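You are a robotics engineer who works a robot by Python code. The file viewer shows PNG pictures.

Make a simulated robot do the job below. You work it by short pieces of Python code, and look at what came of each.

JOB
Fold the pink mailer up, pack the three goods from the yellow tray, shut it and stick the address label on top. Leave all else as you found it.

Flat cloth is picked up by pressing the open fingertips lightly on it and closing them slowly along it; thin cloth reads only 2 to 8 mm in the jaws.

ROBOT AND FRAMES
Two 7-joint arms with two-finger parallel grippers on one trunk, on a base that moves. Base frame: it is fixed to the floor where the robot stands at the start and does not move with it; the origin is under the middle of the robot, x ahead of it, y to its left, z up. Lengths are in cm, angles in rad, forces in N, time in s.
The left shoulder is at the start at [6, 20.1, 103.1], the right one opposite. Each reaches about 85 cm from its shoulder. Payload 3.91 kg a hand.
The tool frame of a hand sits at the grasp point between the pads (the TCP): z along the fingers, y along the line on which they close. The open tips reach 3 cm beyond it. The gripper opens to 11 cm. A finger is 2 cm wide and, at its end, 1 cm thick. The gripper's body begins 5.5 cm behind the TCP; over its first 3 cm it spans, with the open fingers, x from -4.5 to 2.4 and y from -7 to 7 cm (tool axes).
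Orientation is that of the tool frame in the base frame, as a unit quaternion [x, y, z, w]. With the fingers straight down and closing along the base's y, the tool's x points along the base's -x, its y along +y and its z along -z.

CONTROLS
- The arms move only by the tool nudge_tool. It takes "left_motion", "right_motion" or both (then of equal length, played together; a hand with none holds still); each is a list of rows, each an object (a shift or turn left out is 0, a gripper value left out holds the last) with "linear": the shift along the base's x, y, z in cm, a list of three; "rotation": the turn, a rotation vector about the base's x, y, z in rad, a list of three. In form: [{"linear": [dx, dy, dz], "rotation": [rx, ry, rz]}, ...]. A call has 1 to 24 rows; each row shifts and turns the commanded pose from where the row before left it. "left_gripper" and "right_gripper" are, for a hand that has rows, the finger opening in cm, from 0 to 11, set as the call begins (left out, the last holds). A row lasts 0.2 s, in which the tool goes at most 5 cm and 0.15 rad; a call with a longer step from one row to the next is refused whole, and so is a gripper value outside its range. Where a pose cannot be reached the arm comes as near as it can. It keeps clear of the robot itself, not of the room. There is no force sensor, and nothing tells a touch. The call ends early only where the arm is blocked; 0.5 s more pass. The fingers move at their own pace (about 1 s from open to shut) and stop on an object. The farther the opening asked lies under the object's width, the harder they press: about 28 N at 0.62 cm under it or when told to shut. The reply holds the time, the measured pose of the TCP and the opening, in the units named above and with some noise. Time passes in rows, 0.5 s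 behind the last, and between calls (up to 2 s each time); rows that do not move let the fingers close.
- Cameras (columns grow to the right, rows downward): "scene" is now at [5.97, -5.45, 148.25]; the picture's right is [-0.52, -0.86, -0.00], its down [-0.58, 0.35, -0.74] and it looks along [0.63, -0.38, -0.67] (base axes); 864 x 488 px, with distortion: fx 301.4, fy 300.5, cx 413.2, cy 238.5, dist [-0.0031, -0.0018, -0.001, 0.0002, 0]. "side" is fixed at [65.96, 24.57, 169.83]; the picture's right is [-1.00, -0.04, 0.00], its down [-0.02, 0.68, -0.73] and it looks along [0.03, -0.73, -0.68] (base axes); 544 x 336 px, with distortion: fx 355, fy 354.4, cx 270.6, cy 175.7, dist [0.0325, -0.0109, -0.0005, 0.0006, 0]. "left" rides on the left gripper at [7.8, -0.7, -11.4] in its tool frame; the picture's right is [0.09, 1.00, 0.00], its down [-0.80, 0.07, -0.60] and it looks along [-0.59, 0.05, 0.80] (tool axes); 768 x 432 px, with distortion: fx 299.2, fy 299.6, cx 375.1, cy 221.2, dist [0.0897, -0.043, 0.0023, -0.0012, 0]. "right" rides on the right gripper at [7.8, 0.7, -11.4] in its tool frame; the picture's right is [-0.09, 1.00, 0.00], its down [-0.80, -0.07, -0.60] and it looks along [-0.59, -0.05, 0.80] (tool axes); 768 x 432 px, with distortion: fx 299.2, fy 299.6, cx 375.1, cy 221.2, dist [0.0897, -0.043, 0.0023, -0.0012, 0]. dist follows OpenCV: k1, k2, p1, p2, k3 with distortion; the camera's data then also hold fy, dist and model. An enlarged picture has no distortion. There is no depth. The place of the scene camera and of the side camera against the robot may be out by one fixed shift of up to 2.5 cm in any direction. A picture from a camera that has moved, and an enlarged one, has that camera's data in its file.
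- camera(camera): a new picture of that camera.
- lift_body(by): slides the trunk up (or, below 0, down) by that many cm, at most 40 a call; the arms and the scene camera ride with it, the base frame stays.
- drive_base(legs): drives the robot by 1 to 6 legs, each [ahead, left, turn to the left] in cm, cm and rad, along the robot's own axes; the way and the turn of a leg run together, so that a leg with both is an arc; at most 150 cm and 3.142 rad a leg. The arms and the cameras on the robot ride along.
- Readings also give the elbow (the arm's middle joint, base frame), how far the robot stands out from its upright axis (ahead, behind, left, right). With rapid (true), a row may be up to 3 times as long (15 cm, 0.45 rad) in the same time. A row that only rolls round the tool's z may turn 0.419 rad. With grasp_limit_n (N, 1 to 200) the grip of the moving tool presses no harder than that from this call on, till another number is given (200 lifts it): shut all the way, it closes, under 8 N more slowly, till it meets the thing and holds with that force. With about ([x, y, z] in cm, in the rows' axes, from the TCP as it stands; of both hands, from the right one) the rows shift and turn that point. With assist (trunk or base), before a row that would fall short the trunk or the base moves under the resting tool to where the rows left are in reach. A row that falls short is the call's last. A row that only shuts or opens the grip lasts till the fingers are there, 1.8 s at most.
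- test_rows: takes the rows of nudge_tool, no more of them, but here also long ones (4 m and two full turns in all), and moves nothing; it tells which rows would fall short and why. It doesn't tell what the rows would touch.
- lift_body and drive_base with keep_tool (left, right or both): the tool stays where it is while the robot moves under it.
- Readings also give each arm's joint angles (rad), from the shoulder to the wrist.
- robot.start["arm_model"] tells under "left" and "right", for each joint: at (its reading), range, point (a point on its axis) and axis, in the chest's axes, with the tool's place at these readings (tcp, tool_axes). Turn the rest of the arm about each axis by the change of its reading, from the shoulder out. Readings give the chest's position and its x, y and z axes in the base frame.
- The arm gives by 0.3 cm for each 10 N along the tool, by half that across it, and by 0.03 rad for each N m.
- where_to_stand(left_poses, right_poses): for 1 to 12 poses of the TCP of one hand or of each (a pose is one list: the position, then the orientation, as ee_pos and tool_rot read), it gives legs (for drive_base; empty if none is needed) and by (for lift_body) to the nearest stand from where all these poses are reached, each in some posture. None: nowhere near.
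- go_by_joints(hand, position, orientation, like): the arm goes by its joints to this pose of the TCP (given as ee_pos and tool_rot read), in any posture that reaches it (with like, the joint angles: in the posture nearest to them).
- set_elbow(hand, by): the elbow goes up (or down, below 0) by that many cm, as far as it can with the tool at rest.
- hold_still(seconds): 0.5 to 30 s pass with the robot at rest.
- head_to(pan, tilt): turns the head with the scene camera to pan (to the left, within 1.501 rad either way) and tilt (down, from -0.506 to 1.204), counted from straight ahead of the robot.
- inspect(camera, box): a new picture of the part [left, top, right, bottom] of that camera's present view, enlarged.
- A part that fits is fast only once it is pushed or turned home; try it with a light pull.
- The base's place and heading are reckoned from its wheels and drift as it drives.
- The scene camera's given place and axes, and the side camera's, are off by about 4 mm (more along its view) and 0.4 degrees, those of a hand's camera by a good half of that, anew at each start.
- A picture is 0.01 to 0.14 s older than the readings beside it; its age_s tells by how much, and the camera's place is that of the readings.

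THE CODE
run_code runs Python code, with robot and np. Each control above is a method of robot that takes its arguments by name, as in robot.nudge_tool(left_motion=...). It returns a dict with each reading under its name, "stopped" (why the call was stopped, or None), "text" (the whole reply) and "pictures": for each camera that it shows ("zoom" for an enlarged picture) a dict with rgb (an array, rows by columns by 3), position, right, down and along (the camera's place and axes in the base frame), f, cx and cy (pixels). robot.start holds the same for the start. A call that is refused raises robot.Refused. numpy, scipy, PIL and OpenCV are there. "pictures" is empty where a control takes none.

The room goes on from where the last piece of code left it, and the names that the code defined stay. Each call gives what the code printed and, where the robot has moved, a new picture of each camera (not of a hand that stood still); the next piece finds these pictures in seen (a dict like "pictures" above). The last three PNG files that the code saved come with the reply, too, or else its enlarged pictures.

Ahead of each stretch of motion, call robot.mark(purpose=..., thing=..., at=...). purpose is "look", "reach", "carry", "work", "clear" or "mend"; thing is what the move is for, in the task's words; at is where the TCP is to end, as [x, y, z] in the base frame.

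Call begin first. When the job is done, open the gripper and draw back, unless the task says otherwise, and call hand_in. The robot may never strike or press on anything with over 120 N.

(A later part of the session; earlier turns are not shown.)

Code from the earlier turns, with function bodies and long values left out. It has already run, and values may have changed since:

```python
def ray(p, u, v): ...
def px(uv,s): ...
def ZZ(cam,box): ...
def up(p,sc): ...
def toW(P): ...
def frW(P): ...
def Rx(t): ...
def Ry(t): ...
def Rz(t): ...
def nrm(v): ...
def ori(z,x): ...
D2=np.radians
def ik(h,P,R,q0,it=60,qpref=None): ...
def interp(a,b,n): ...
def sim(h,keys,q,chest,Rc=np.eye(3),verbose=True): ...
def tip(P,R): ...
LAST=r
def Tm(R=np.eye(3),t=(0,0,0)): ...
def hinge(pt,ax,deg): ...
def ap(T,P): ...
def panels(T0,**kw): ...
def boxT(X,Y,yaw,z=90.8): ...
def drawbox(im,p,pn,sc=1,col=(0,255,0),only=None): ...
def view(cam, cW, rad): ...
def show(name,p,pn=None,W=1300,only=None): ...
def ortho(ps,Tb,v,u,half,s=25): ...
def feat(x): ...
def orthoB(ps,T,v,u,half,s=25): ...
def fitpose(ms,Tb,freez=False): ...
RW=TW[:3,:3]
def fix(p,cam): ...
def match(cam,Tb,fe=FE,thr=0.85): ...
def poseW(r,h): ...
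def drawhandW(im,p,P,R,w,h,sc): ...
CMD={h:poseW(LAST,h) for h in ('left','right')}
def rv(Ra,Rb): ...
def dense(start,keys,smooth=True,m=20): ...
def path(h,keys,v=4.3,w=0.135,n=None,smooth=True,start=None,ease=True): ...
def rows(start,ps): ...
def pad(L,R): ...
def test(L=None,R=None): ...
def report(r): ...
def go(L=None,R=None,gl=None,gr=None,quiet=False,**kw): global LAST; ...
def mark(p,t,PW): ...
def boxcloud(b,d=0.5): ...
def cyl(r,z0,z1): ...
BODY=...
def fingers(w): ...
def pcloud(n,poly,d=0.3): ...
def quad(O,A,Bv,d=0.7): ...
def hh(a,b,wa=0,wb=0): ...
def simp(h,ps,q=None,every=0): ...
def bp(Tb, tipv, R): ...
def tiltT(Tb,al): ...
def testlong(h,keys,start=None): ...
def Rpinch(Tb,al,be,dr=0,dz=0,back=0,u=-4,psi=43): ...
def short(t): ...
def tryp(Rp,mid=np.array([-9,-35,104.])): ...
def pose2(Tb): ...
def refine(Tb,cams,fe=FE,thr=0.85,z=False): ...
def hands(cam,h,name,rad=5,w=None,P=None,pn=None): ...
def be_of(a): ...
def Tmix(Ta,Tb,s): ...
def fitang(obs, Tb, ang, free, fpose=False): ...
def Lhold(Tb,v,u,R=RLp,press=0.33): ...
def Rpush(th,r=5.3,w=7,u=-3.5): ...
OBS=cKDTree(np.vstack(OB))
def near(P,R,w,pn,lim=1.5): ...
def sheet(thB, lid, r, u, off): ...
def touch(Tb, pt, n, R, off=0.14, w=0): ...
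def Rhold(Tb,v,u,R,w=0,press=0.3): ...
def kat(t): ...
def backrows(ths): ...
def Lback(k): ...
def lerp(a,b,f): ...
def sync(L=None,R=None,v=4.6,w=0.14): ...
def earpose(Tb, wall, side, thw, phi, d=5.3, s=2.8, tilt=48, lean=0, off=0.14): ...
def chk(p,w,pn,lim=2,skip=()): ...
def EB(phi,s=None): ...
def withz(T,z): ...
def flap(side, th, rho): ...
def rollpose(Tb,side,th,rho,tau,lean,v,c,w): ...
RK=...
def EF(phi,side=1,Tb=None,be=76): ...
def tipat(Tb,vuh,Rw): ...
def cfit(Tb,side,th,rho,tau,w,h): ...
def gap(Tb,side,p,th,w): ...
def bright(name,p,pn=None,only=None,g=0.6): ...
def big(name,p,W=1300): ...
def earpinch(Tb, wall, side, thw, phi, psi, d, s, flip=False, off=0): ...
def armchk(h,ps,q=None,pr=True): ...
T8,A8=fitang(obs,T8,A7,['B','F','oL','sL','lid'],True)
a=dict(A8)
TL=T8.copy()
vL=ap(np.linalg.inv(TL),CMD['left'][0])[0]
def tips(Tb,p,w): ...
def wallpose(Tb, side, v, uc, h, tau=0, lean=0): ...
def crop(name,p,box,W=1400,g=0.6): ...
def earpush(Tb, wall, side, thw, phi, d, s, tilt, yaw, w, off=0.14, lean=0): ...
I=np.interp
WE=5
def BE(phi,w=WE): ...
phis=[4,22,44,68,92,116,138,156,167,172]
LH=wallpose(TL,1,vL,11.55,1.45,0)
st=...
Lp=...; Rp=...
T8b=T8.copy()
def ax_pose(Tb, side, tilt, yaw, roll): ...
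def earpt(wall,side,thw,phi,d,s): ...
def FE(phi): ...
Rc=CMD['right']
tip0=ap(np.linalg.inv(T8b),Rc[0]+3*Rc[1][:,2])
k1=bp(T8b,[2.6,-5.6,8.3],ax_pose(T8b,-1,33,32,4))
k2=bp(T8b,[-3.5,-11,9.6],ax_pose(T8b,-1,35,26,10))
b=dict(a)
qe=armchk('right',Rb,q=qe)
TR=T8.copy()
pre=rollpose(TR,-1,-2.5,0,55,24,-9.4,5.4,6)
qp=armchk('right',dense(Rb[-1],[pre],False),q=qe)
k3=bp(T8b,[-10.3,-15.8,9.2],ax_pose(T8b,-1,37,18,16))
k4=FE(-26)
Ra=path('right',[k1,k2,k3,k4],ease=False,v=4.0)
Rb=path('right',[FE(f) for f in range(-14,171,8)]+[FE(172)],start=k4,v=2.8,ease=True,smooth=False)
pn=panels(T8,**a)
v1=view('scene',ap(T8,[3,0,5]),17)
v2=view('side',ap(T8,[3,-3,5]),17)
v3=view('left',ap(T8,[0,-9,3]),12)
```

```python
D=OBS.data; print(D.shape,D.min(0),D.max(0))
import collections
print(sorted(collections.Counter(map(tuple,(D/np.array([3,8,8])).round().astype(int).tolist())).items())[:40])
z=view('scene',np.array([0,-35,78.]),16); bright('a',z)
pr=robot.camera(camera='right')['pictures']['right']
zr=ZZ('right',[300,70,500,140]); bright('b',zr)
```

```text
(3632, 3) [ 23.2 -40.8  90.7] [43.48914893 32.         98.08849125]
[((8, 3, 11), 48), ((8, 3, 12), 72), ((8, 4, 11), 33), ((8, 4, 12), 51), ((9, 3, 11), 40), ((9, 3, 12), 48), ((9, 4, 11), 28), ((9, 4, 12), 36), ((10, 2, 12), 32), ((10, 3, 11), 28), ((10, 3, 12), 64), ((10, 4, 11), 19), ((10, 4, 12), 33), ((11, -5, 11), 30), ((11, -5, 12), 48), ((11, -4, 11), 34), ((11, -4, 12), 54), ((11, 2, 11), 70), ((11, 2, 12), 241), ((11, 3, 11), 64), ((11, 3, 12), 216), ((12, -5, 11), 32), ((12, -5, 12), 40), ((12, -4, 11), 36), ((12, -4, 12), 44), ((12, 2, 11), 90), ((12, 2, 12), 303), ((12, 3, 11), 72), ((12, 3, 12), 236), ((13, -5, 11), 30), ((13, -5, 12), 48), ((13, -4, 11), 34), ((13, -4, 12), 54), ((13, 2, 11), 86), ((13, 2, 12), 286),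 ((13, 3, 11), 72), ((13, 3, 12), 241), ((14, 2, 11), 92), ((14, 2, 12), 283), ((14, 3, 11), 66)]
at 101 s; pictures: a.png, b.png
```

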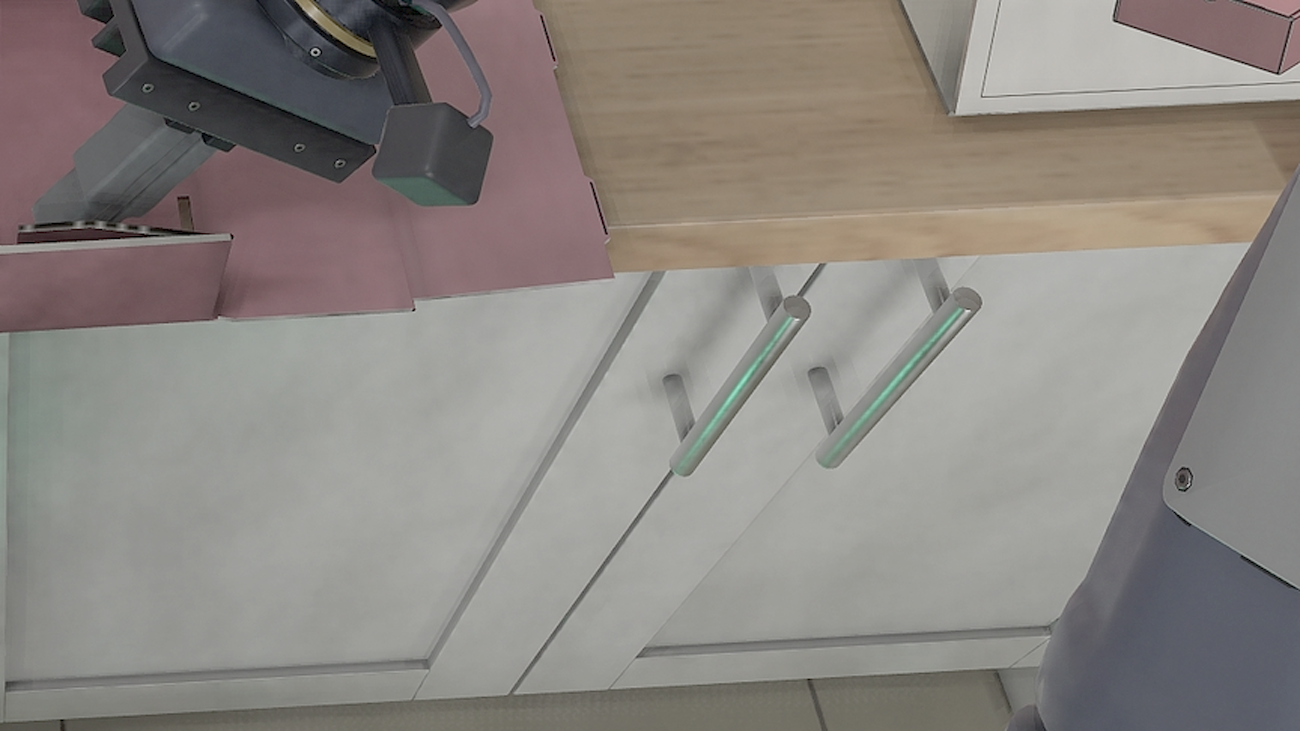

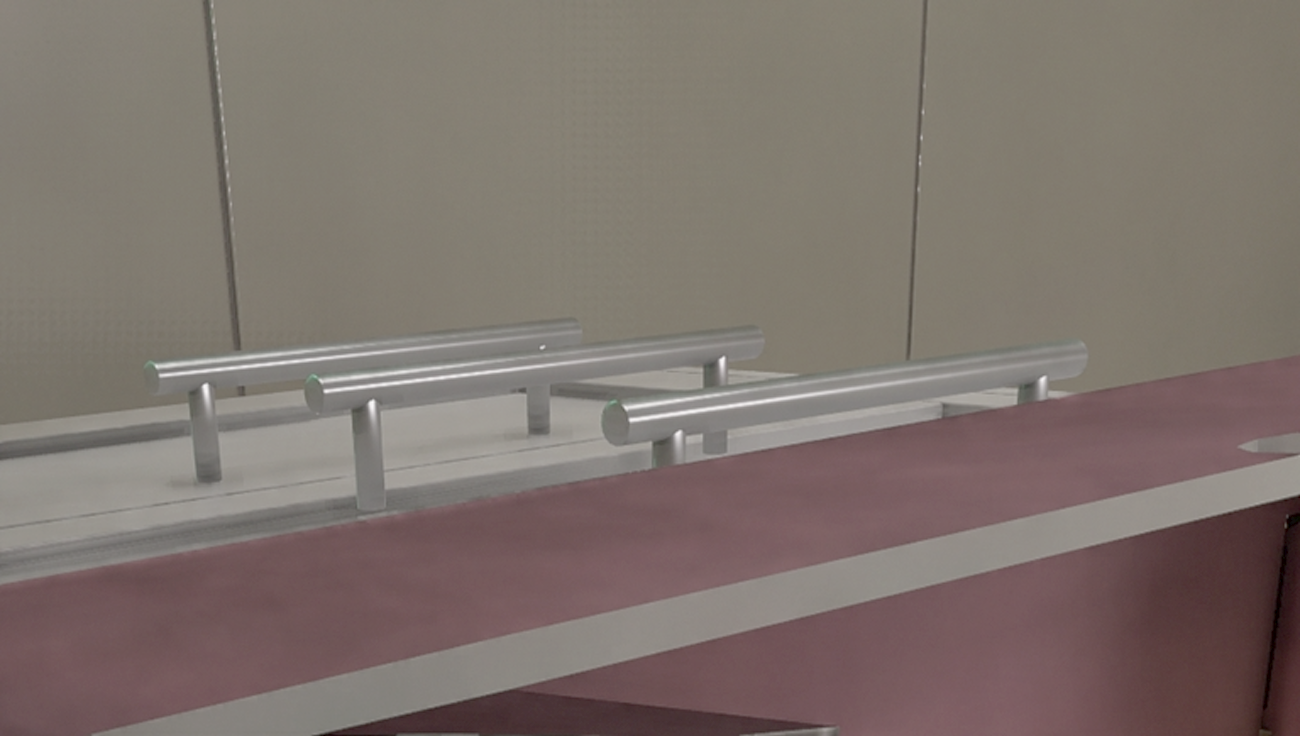

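```python
sz=1300/z['rgb'].shape[1]
def onX(p,uv,sc,X):
    o=toW(p['position']); d=RW.T@ray(p,*px(uv,sc)); return o+d*(X-o[0])/d[0]
for X in (-1,0.2,1.5):
    print(X,[onX(z,uv,sz,X).round(1) for uv in [(797,306),(682,467),(966,298),(828,458)]])
TR=T8.copy(); TR[0,3]-=0.8
HND=np.vstack([np.linspace([0.2,y,60],[0.2,y,ztop],40) for y,ztop in ((onX(z,(797,306),sz,0.2)[1],onX(z,(797,306),sz,0.2)[2]),(onX(z,(966,298),sz,0.2)[1],onX(z,(966,298),sz,0.2)[2]))])
from scipy.spatial import cKDTree
HT=cKDTree(HND)
a['feR']=89; a['B']=87; a['F']=85
for w in (6,5,4.5):
  for k in [(-2.5,0,55,24,-9.4,5.4),(-2.5,0,55,24,-6.0,5.4),(5,0,55,24,-6,5.4),(14,2,55,24,-5.8,5.4),(24,8,55,23,-5.6,5.3),(35,17,54,20,-5.2,5.2)]:
    p=rollpose(TR,-1,*k,w); Q=np.vstack([BODY,fingers(w)])@p[1].T+p[0]
    b=dict(a); b.update(oR=max(k[0],0),sR=k[1]/2,iR=k[1]/2)
    print(w,k[:2],p[0].round(1),'low',Q[:,2].min().round(1),'handle',HT.query(Q)[0].min().round(1),chk(p,w,panels(TR,**b),2))
```

```text
-1 [array([ -1. , -38.9,  85. ]), array([ -1. , -39.1,  68.3]), array([ -1. , -45.9,  85. ]), array([ -1. , -46.1,  68.5])]
0.2 [array([  0.2, -40.1,  82.5]), array([  0.2, -40.3,  65.3]), array([  0.2, -47.4,  82.5]), array([  0.2, -47.6,  65.5])]
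1.5 [array([  1.5, -41.4,  79.9]), array([  1.5, -41.7,  62. ]), array([  1.5, -49. ,  79.9]), array([  1.5, -49.3,  62.2])]
6 (-2.5, 0) [ -6.4 -31.4  86.8] low 81.7 handle 7.2 []
6 (-2.5, 0) [ -3.  -31.4  86.8] low 81.7 handle 4.3 ['body-TABLE 1.1', 'fing-iR 0.2', 'fing-TABLE 0.9']
6 (5, 0) [ -3.  -31.6  88.9] low 83.7 handle 5.9 ['body-TABLE 1.2', 'fing-iR 0.2', 'fing-TABLE 0.8']
6 (14, 2) [ -2.8 -31.4  91.7] low 86.5 handle 8.2 ['fing-iR 0.2', 'fing-TABLE 0.7']
6 (24, 8) [ -2.6 -30.3  94.9] low 89.8 handle 11.3 ['fing-iR 0.2', 'fing-TABLE 0.5']
6 (35, 17) [ -2.  -28.4  97.9] low 92.8 handle 14.7 ['fing-iR 0.1']
5 (-2.5, 0) [ -6.4 -31.1  87.2] low 82.5 handle 7.4 []
5 (-2.5, 0) [ -3.  -31.1  87.2] low 82.5 handle 4.6 ['body-TABLE 1.2', 'fing-iR 0.2', 'fing-TABLE 0.9']
5 (5, 0) [ -3.  -31.3  89.3] low 84.6 handle 6.3 ['body-TABLE 1.3', 'fing-iR 0.2', 'fing-TABLE 0.9']
5 (14, 2) [ -2.8 -31.1  92.1] low 87.4 handle 8.8 ['fing-iR 0.2', 'fing-TABLE 0.7']
5 (24, 8) [ -2.6 -30.   95.3] low 90.6 handle 11.9 ['fing-iR 0.2', 'fing-TABLE 0.7']
5 (35, 17) [ -2.  -28.1  98.3] low 93.6 handle 15.2 ['fing-iR 0.1']
4.5 (-2.5, 0) [ -6.4 -31.   87.4] low 82.9 handle 7.5 []
4.5 (-2.5, 0) [ -3.  -30.9  87.4] low 82.9 handle 4.8 ['body-TABLE 1.2', 'fing-iR 0.2', 'fing-TABLE 0.9']
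4.5 (5, 0) [ -3.  -31.1  89.5] low 85.0 handle 6.5 ['body-TABLE 1.4', 'fing-iR 0.2', 'fing-TABLE 0.9']
4.5 (14, 2) [ -2.8 -30.9  92.3] low 87.8 handle 9.0 ['fing-iR 0.2', 'fing-TABLE 0.7']
4.5 (24, 8) [ -2.6 -29.8  95.5] low 91.0 handle 12.1 ['fing-iR 0.2', 'fing-TABLE 1.0']
4.5 (35, 17) [ -2.  -27.9  98.5] low 94.0 handle 15.4 ['fing-iR 0.1']
at 101 s; pictures: none, as the robot has not moved
```

```python
WR=5
pre=rollpose(TR,-1,-2.5,0,55,24,-9.6,5.4,WR)
Rc=CMD['right']
k1=(Rc[0]+np.array([0.6,-1.0,4.6]),lerp(Rc,pre,0.12)[1])
k2=bp(T8,[-7.0,-13,9.3],lerp(Rc,pre,0.4)[1])
k3=bp(T8,[-10.0,-20,6.5],lerp(Rc,pre,0.7)[1])
k3=(k3[0],lerp(Rc,pre,0.7)[1])
Ra=path('right',[k1,k2,k3])
b=dict(a); b['feR']=100
for i,p in enumerate(Ra): print(i,ap(np.linalg.inv(T8),p[0]+3*p[1][:,2]).round(1),chk(p,0,panels(T8,**b),2))
L0=CMD['left']; n=len(Ra)
Lp=[(L0[0]+np.array([-0.8*f,0,0]),L0[1]) for f in np.clip((np.arange(n)-1)/(n-2),0,1)]
armchk('right',Ra); test(Lp,Ra)
mark('reach','pink mailer right side wall',Ra[-1][0])
r=go(Lp,Ra)
a['feR']=90; pn=panels(TR,**a)
v1=view('scene',ap(T8,[1,-6,5]),15); v2=view('side',ap(T8,[3,-3,5]),17)
bright('a',v1,pn); bright('b',v2,pn); bright('c',v1)
```

```text
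0 [-5.5 -6.5  5.9] ['fing-F 1.6', 'fing-feR 0.9']
1 [-5.5 -8.4  8.6] ['fing-F 2.0', 'fing-feR 1.7']
2 [ -6.6 -12.    9.2] ['fing-F 1.8', 'fing-feR 1.9']
3 [ -8.  -15.5   9. ] []
4 [ -9.3 -18.7   7.4] []
5 [-10.  -20.    6.5] []
right err 0.00 marg 0.40 cardaxis 22.4 q [ 0.64  0.3   0.14  2.26  0.78  0.8  -1.06] elb [-26. -42. 139.] wr [-10. -40. 112.]
6 rows: every row is in reach
left W [ 2.18  9.3  95.79] meas-cmd [-0.17  0.1   0.19] [-0.002 -0.004 -0.001] grip 0.91 q [-0.3, 0.588, -0.117, 1.913, -0.41, 0.754, 0.524]
right W [ -5.89 -24.26  99.36] meas-cmd [-0.11  0.09  0.07] [-0.001 -0.     0.001] grip 0.03 q [0.623, 0.295, 0.131, 2.255, 0.784, 0.801, -1.052]
['time_s: 103.1', "left joints allow a turn about the tool's z of: [4.014, -3.665]", "right joints allow a turn about the tool's z of: [4.189, -3.84]"] stopped: None
at 103 s; pictures: scene, right, left, side, a.png, b.png, c.png
```

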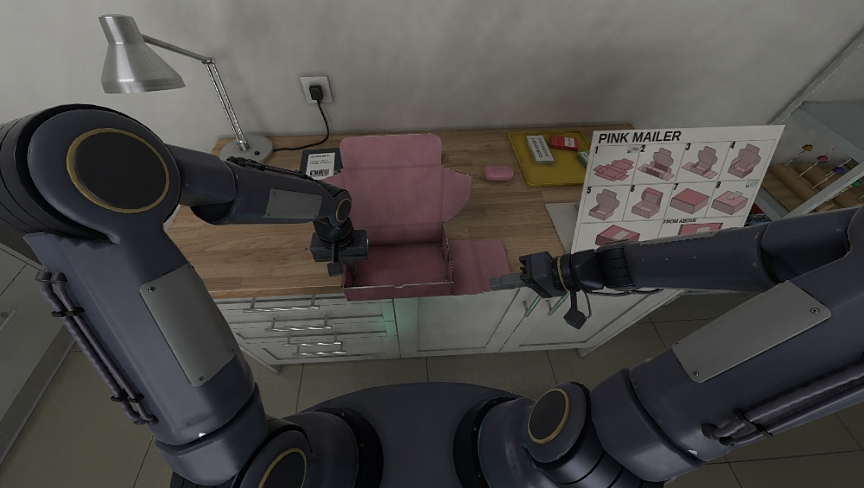

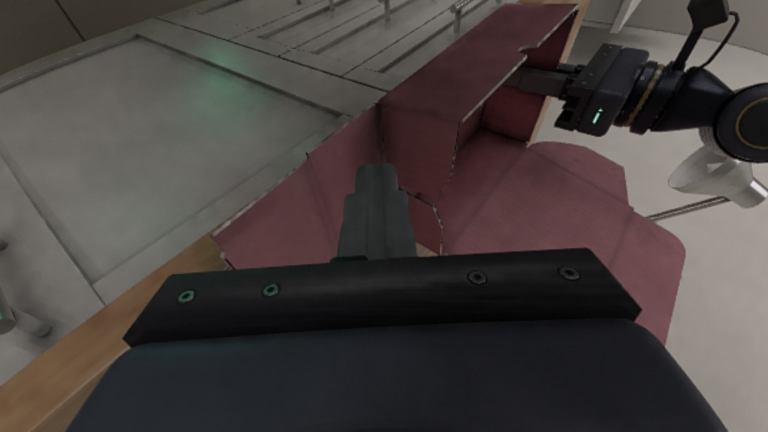

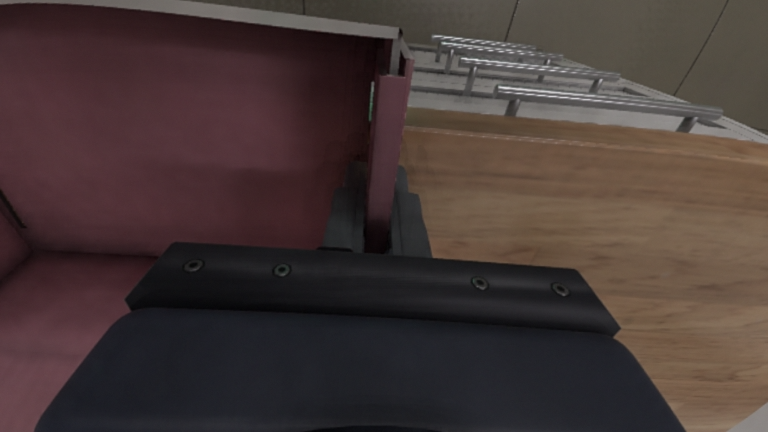

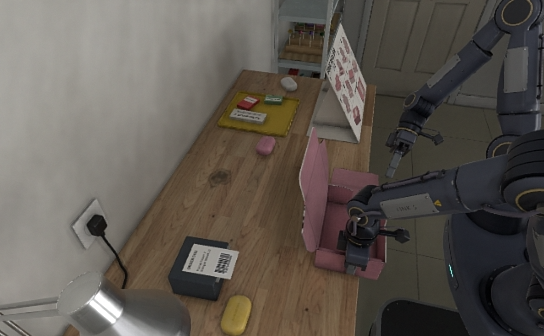

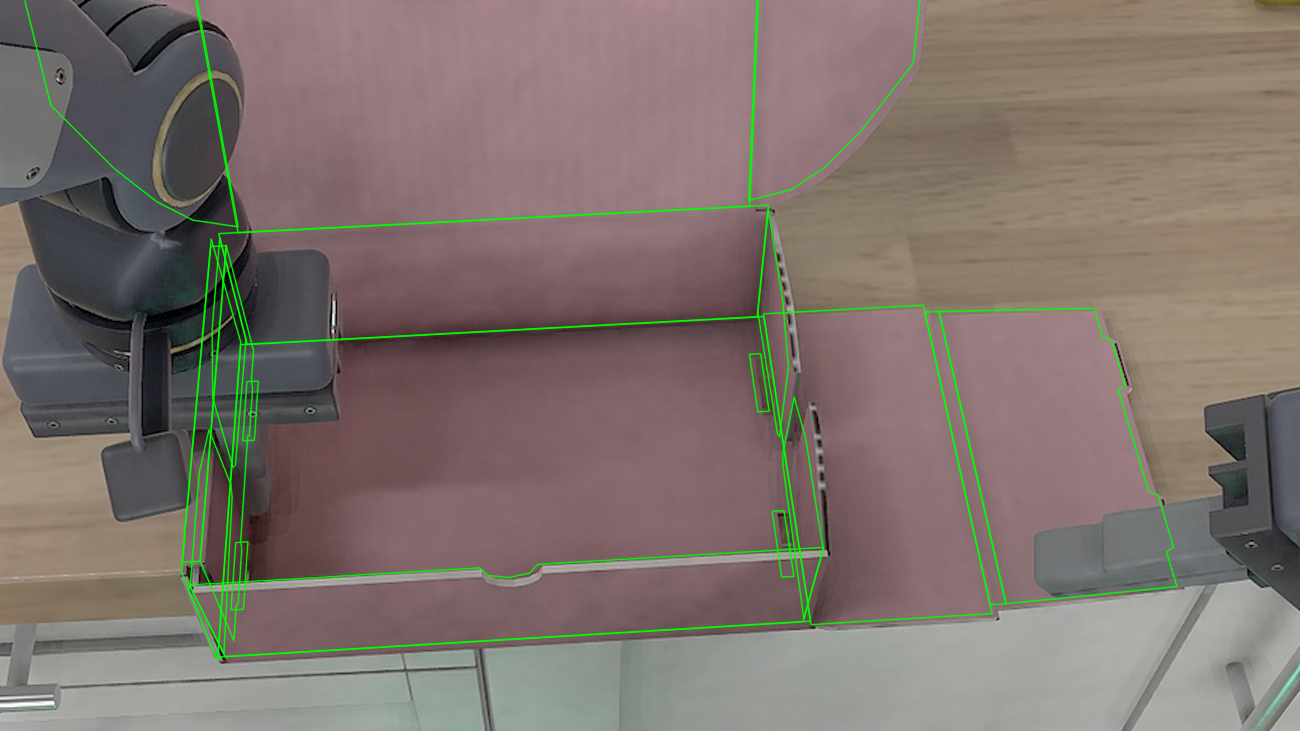

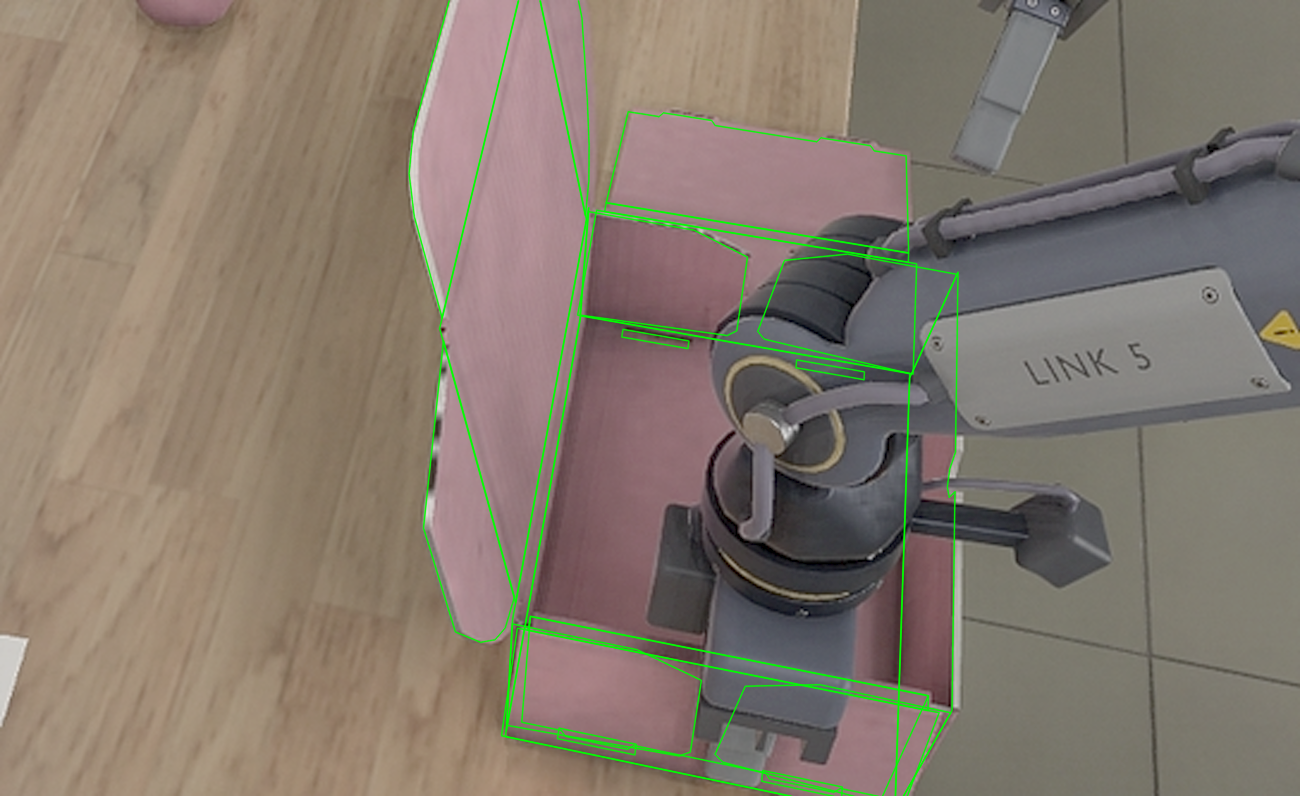

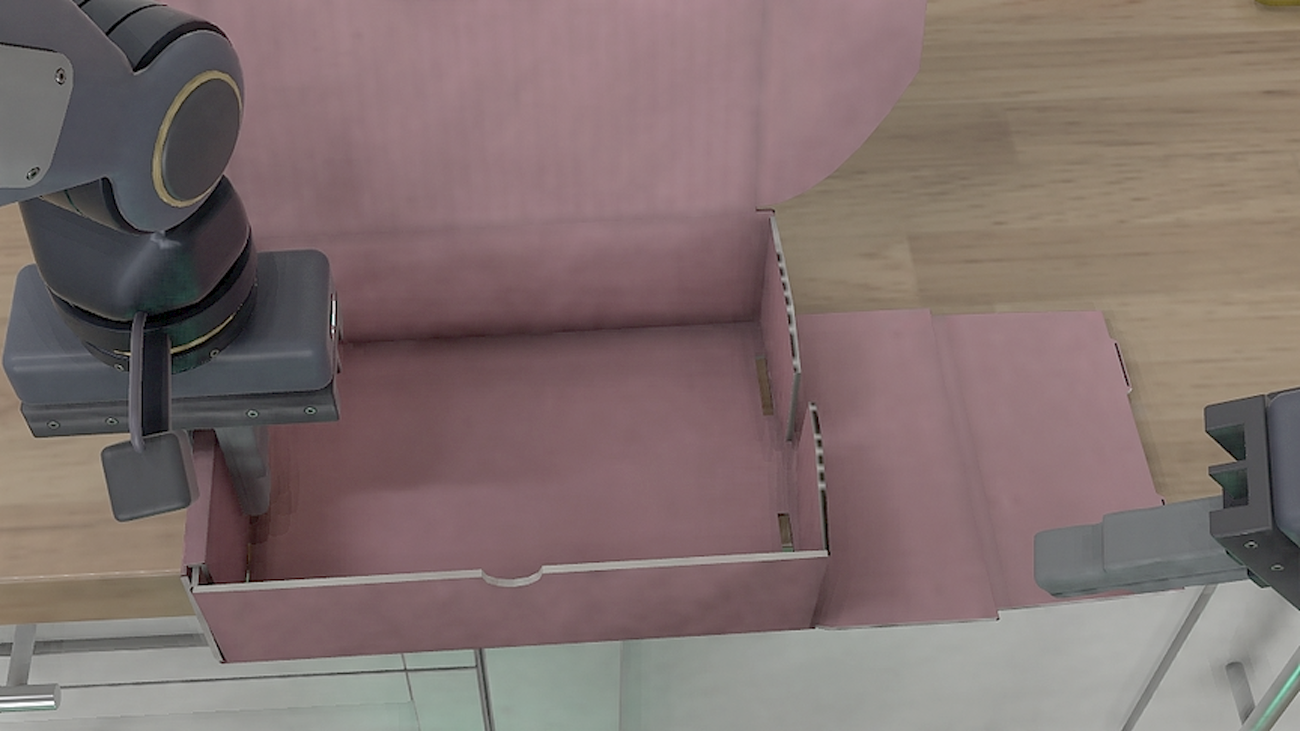

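```python
s1=1300/v1['rgb'].shape[1]; s2=1300/v2['rgb'].shape[1]
obs=[(v1,s1,(1101,310),'iR',(7.1,-26.95)),(v1,s1,(929,309),'oR',(7.8,-19.2)),(v1,s1,(998,618),'oR',(-7.8,-19.2)),(v1,s1,(765,386),'base',(4.05,-11.2)),(v1,s1,(773,211),'B',(15.05,-11.55)),
(v1,s1,(827,553),'F',(-14.9,-11.55)),(v1,s1,(194,589),'F',(-14.9,11.55)),(v1,s1,(222,661),'F',(-7.65,11.55)),(v1,s1,(814,405),'feR',(-13.2,-18.8)),(v1,s1,(799,373),'beR',(13.25,-18.8)),(v2,s2,(630,112),'iR',(7.1,-26.95)),(v2,s2,(909,154),'iR',(-7.1,-26.95)),(v2,s2,(505,735),'oL',(7.8,11.85))]
TR,a=fitang(obs,TR,a,['B','F','feR','beR'],True)
pre=rollpose(TR,-1,-2.5,0,55,24,-9.6,5.4,WR)
RKR=[(-2.5,0,55,24,-7.6,5.4),(-2.5,0,55,24,-6.1,5.4),(2,0,55,24,-6,5.4),(8,2,55,24,-6,5.4),(15,6,55,24,-5.9,5.4),(22,12,55,23,-5.8,5.35),(29,18,55,22,-5.6,5.3),(37,24,54,20,-5.2,5.2),(45,28,53,17,-4.6,5.1),(53,31,52,14,-3.9,5.0),(61,33,51,11,-3.1,4.9),(69,35,49,8,-2.3,4.8),(77,37,47,5,-1.7,4.7),(84,39,45,3,-1.2,4.6),(88.5,44,43,1,-1.0,4.5),(90,54,40,0,-1,4.45),(90.3,66,36,0,-1,4.4),(90.3,79,31,0,-1,4.35),(90.3,92,25,0,-1,4.3),(90.2,105,19,0,-1,4.35),(90,118,13,0,-1,4.5),(90,130,7,0,-1,4.9),(90,140,3,0,-1,5.6)]
k0=(pre[0]+np.array([-0.6,0.4,4.0]),pre[1])
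Ra=path('right',[k0,pre],ease=True)
Rb=[rollpose(TR,-1,*k,WR) for k in RKR]
for p in Ra: print(ap(np.linalg.inv(TR),p[0]).round(1),chk(p,WR,panels(TR,**a),2))
def tipsR(Tb,p,w):
    Ti=np.linalg.inv(Tb); return ap(Ti,p[0]+p[1]@np.array([0,w/2,3]))[1:].round(2),ap(Ti,p[0]+p[1]@np.array([0,-w/2,3]))[1:].round(2)
for k,p in zip(RKR,Rb):
    b=dict(a); b.update(oR=max(k[0],0),sR=k[1]/2,iR=k[1]/2); print(k[:2],*tipsR(TR,p,WR),chk(p,WR,panels(TR,**b),1.6,skip=('fing-iR',)))
q_=armchk('right',Ra+Rb)
print([(round(float(np.linalg.norm(b_[0]-a_[0])),1),round(float(np.linalg.norm(rv(a_[1],b_[1]))),2)) for a_,b_ in zip([CMD['right']]+Ra+Rb,Ra+Rb)])
```

```text
{'B': 88.0, 'F': 84.6, 'feR': 85.1, 'beR': 87.9} (array([ 3.63, -2.13, 90.92]), 0.0114) res [0.14 0.1  0.07 0.1  0.02 0.03 0.07 0.24 0.17 0.01 0.17 0.07 0.1 ]
[-10.3 -24.    7.1] []
[-11.  -26.5   4.6] []
[-11.4 -28.3   1.4] []
[-11.1 -28.9  -2.1] ['fing-iR 1.9']
[-10.8 -29.   -3.7] []
(-2.5, 0) [-25.33  -3.25] [-28.2   -7.34] []
(-2.5, 0) [-25.33  -3.25] [-28.2   -7.34] ['body-TABLE 1.5', 'fing-TABLE 1.2']
(2, 0) [-25.49  -1.96] [-28.36  -6.06] ['body-TABLE 1.4', 'fing-TABLE 1.1']
(8, 2) [-2.554e+01 -2.000e-02] [-28.41  -4.11] ['fing-TABLE 1.1']
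(15, 6) [-25.2    2.42] [-28.06  -1.67] ['fing-TABLE 1.0']
(22, 12) [-24.26   4.89] [-27.13   0.8 ] ['fing-TABLE 1.0']
(29, 18) [-23.1   6.8] [-25.97   2.71] []
(37, 24) [-21.48   8.56] [-24.42   4.51] []
(45, 28) [-19.74   9.87] [-22.75   5.88] []
(53, 31) [-17.89  10.82] [-20.97   6.88] []
(61, 33) [-16.01  11.44] [-19.16   7.56] []
(69, 35) [-14.08  11.75] [-17.36   7.97] []
(77, 37) [-12.14  11.73] [-15.55   8.08] []
(84, 39) [-10.49  11.45] [-14.02   7.92] ['fing-oR 1.5', 'fing-sR 1.5']
(88.5, 44) [-9.21 10.92] [-12.87   7.51] ['fing-feR 1.2', 'fing-oR 0.8', 'fing-sR 0.8']
(90, 54) [-8.37 10.22] [-12.2   7. ] ['fing-feR 0.4', 'fing-beR 1.3', 'fing-oR 0.3', 'fing-sR 0.5']
(90.3, 66) [-7.85  9.44] [-11.89   6.5 ] ['fing-feR 0.1', 'fing-beR 0.8', 'fing-oR 0.1', 'fing-sR 0.6']
(90.3, 79) [-7.52  8.54] [-11.8    5.96] ['fing-feR 0.1', 'fing-beR 0.6', 'fing-oR 0.1', 'fing-sR 0.7']
(90.3, 92) [-7.39  7.6 ] [-11.93   5.48] ['fing-feR 0.1', 'fing-beR 0.6', 'fing-oR 0.1', 'fing-sR 0.9']
(90.2, 105) [-7.39  6.64] [-12.12   5.01] ['fing-feR 0.1', 'fing-beR 0.6', 'fing-oR 0.3', 'fing-sR 1.0']
(90, 118) [-7.51  5.65] [-12.39   4.53] ['fing-feR 0.3', 'fing-beR 0.8', 'fing-oR 0.5', 'fing-sR 1.2']
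(90, 130) [-7.62  4.57] [-12.58   3.96] ['fing-feR 0.4', 'fing-beR 0.9', 'fing-oR 0.7', 'fing-sR 1.2']
(90, 140) [-7.68  3.36] [-12.67   3.1 ] ['fing-feR 0.5', 'fing-beR 1.0', 'fing-oR 0.8', 'fing-sR 1.1']
right err 0.00 marg 0.40 cardaxis 13.2 q [-0.54  0.65 -0.26  1.84 -0.18  0.77  0.45] elb [-17. -24. 139.] wr [  3. -14. 118.]
[(2.4, 0.04), (3.6, 0.06), (3.6, 0.07), (3.6, 0.03), (1.6, 0.0), (2.0, 0.0), (1.5, 0.0), (1.3, 0.0), (1.9, 0.0), (2.5, 0.0), (2.6, 0.02), (2.3, 0.02), (2.5, 0.04), (2.3, 0.06), (2.3, 0.06), (2.2, 0.06), (2.2, 0.06), (2.1, 0.06), (1.8, 0.05), (1.4, 0.05), (1.0, 0.06), (0.8, 0.07), (0.7, 0.09), (0.6, 0.1), (0.6, 0.1), (0.7, 0.1), (0.8, 0.1), (1.0, 0.07)]
at 103 s; pictures: none, as the robot has not moved
```

```python
RK1=RKR[:13]+[(84,39,43,3,-1.2,4.6),(88.5,44,39,1,-1.0,4.5),(90,53,35,0,-1,4.45)]
Rb=[rollpose(TR,-1,*k,WR) for k in RK1]
Rb=Rb[:2]+path('right',Rb[2:],start=Rb[1],v=2.9,smooth=False,ease=True)
print(len(Ra),len(Rb)); test(None,Ra+Rb)
mark('work','pink mailer right side wall',Rb[-1][0])
r=go(None,Ra+Rb,gr=WR)
a.update(oR=90,sR=26,iR=26,feR=90,beR=90); pn=panels(TR,**a)
v1=view('scene',ap(TR,[1,-8,7]),13); v2=view('side',ap(TR,[1,-8,7]),15)
bright('a',v1,pn); bright('b',v2,pn); hands('right','right','c',rad=8,pn=pn)
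```

```text
5 13
18 rows: every row is in reach
left W [ 2.34  9.41 95.8 ] meas-cmd [-0.01  0.21  0.2 ] [ 0.    -0.004  0.009] grip 0.92 q [-0.304, 0.586, -0.122, 1.911, -0.412, 0.754, 0.531]
right W [  2.96 -14.02 102.49] meas-cmd [0.19 0.34 0.25] [-0.001  0.002  0.005] grip 4.98 q [0.01, 0.463, 0.084, 1.881, 0.307, 0.813, -0.159]
['time_s: 107.2', "right joints allow a turn about the tool's z of: [3.84, -4.014]"] stopped: None
at 107 s; pictures: scene, right, side, a.png, b.png, c.png
```

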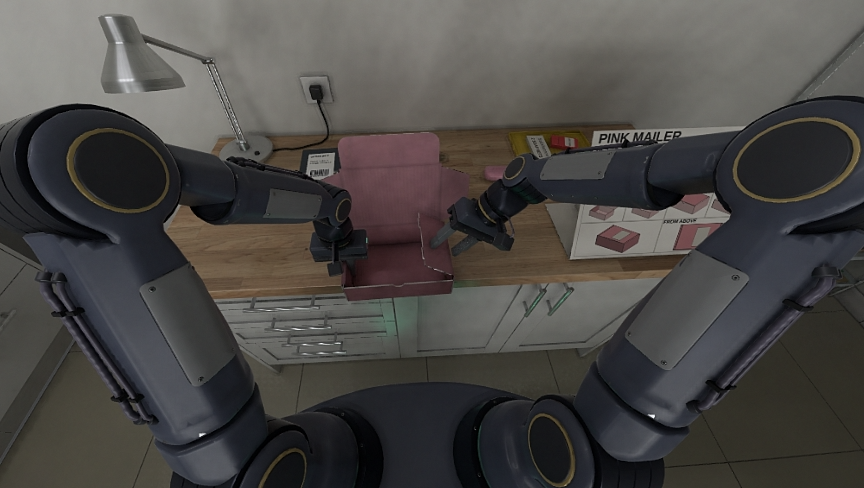

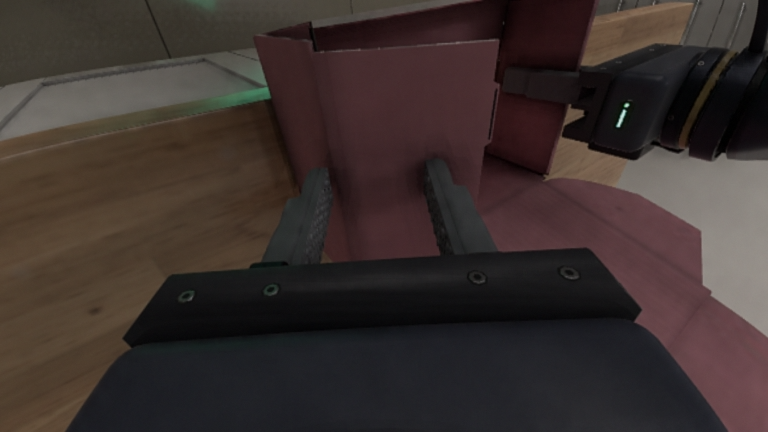

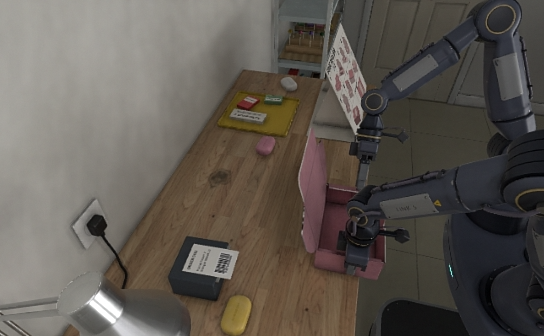

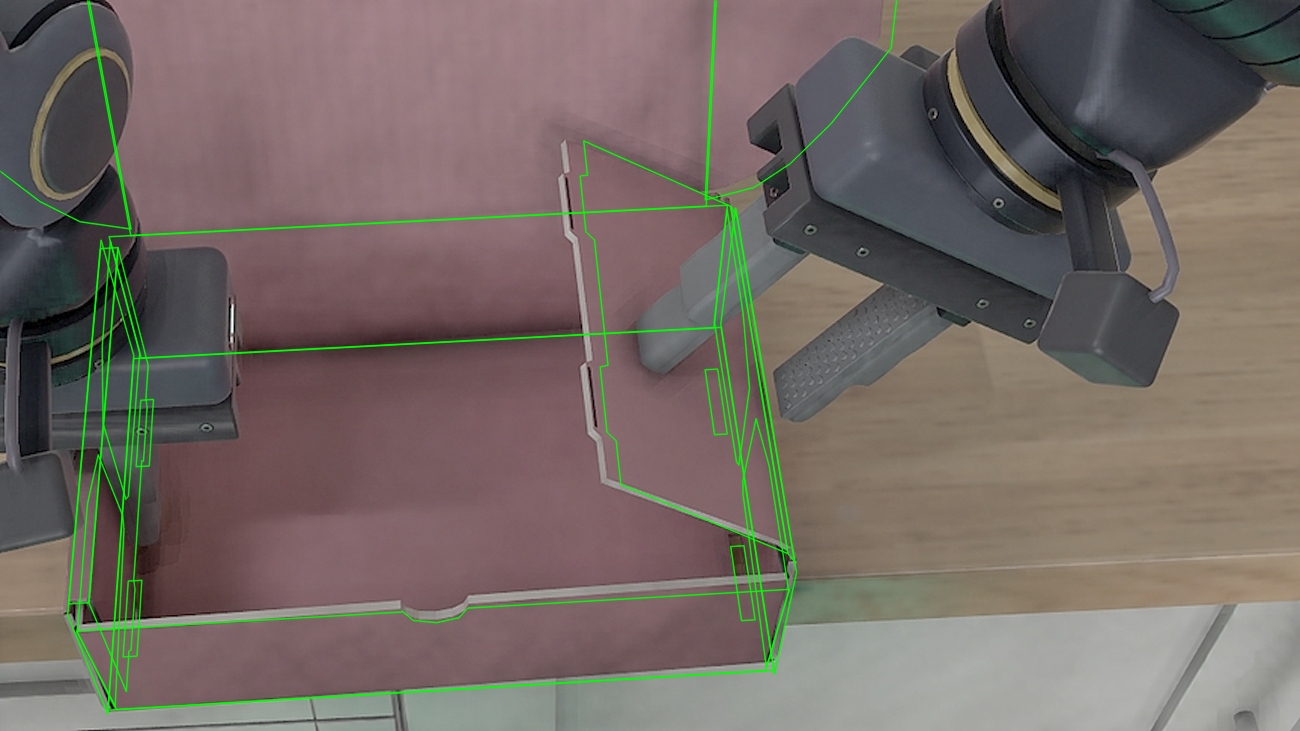

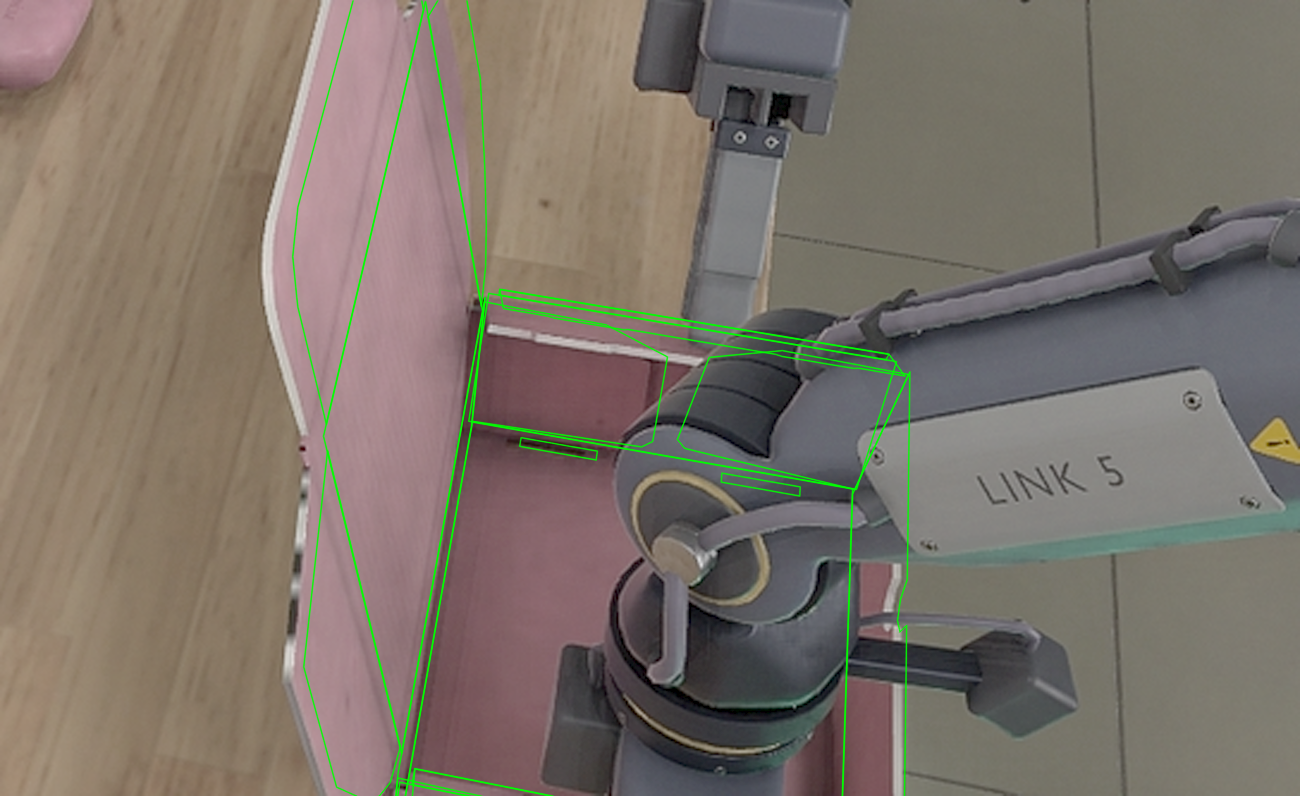

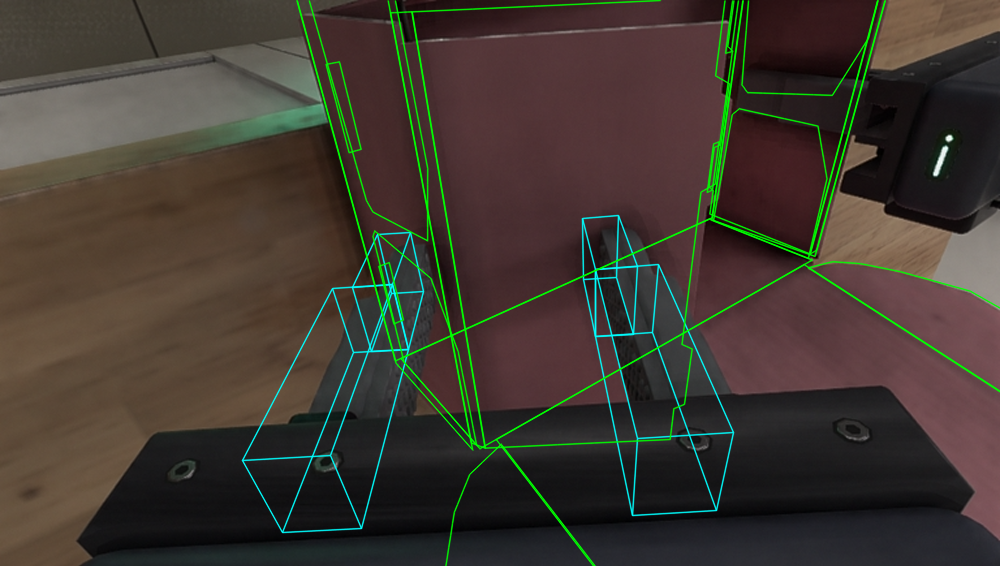

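```python
s1=1300/v1['rgb'].shape[1]; s2=1300/v2['rgb'].shape[1]
obs=[(v1,s1,(566,141),'iR',(7.1,-26.95)),(v1,s1,(607,481),'iR',(-7.1,-26.95)),(v1,s1,(790,566),'oR',(-7.8,-19.2)),(v1,s1,(786,579),'F',(-14.9,-11.55)),(v1,s1,(76,627),'F',(-14.9,11.55)),(v1,s1,(108,707),'F',(-7.65,11.55)),(v1,s1,(768,664),'F',(-7.65,-11.55)),(v1,s1,(436,616),'F',(-13.85,0)),
(v2,s2,(488,326),'iR',(7.1,-26.95)),(v2,s2,(550,446),'base',(4.05,-11.2)),(v2,s2,(476,303),'B',(15.05,-11.55)),(v2,s2,(289,678),'wL',(27.15,17.1))]
a['iR']=28
TR2,a=fitang(obs,TR,a,['B','F','oR','sR'],True)
Pm=poseW(LAST,'right'); print(tipsR(TR2,Pm,5),tipsR(TR2,CMD['right'],5),ap(np.linalg.inv(TR2),CMD['right'][0]))
def rollc(Tb,side,th,rho,tau,v,w,uo):
    cs=np.arange(3,6.8,0.02); f=tipsR if side<0 else tips
    d=[abs(abs(f(Tb,rollpose(Tb,side,th,rho,tau,0,v,c,w),w)[1][0])-uo) for c in cs]; return cs[np.argmin(d)]
for rho,tau in [(66,30),(78,26),(90,22),(102,18),(114,14),(126,10),(136,5),(142,2)]:
    c=rollc(TR2,-1,90,rho,tau,-1,5,12.2); print(rho,tau,round(c,2),tipsR(TR2,rollpose(TR2,-1,90,rho,tau,0,-1,c,5),5))
```

```text
{'B': 87.1, 'F': 85.0, 'oR': 90.8, 'sR': 26.5} (array([ 3.82, -1.98, 90.92]), 0.0229) res [0.04 0.08 0.08 0.01 0.04 0.23 0.22 0.06 0.18 0.17 0.2  0.16]
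(array([-8.24, 10.54]), array([-12.34,   7.68])) (array([-8.58, 10.29]), array([-12.67,   7.43])) [ -1.33714318 -12.34394884  11.31753344]
66 30 4.46 (array([-7.86,  9.47]), array([-12.19,   6.97]))
78 26 4.26 (array([-7.7,  8.6]), array([-12.19,   6.41]))
90 22 4.22 (array([-7.55,  7.76]), array([-12.19,   5.89]))
102 18 4.32 (array([-7.43,  6.89]), array([-12.19,   5.34]))
114 14 4.58 (array([-7.35,  5.91]), array([-12.2,   4.7]))
126 10 5.1 (array([-7.28,  4.73]), array([-12.2 ,   3.87]))
136 5 5.9 (array([-7.21,  3.43]), array([-12.19,   3.  ]))
142 2 6.6 (array([-7.2 ,  2.43]), array([-12.19,   2.26]))
at 107 s; pictures: none, as the robot has not moved
```

```python
ks=[(60,32),(70,28.5),(80,25),(91,21.5),(102,18),(113,14),(123,11),(131,7.5),(136,5)]
Rb=[rollpose(TR2,-1,90,rho,tau,0,-1.2,rollc(TR2,-1,90,rho,tau,-1.2,5,12.3),5) for rho,tau in ks]
print([tipsR(TR2,p,5) for p in Rb]); test(None,Rb)
mark('work','pink mailer right inner wall',Rb[-1][0])
r=go(None,Rb)
a.update(oR=90,sR=67,iR=66); pn=panels(TR2,**a)
v1=view('scene',ap(TR2,[1,-8,5]),12); 
bright('a',v1,pn); bright('b',view('left',ap(TR2,[0,-9,3]),10),pn); hands('right','right','c',rad=8,pn=pn)
```

```text
[(array([-8.06,  9.88]), array([-12.3 ,   7.23])), (array([-7.91,  9.14]), array([-12.3 ,   6.75])), (array([-7.77,  8.45]), array([-12.31,   6.33])), (array([-7.66,  7.69]), array([-12.31,   5.86])), (array([-7.55,  6.91]), array([-12.3 ,   5.37])), (array([-7.46,  6.04]), array([-12.31,   4.83])), (array([-7.39,  5.12]), array([-12.3 ,   4.17])), (array([-7.34,  4.22]), array([-12.3 ,   3.56])), (array([-7.32,  3.55]), array([-12.31,   3.11]))]
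9 rows: every row is in reach
left W [ 2.29  9.42 95.8 ] meas-cmd [-0.06  0.22  0.2 ] [ 0.    -0.002  0.005] grip 0.92 q [-0.304, 0.588, -0.12, 1.911, -0.41, 0.757, 0.529]
right W [  2.92 -12.07  97.6 ] meas-cmd [0.07 0.02 0.36] [-0.002 -0.004  0.004] grip 5.09 q [-0.499, 0.635, -0.211, 1.838, -0.183, 0.771, 0.438]
['time_s: 109.5', "right joints allow a turn about the tool's z of: [3.665, -4.189]"] stopped: None
at 110 s; pictures: scene, right, side, a.png, b.png, c.png
```

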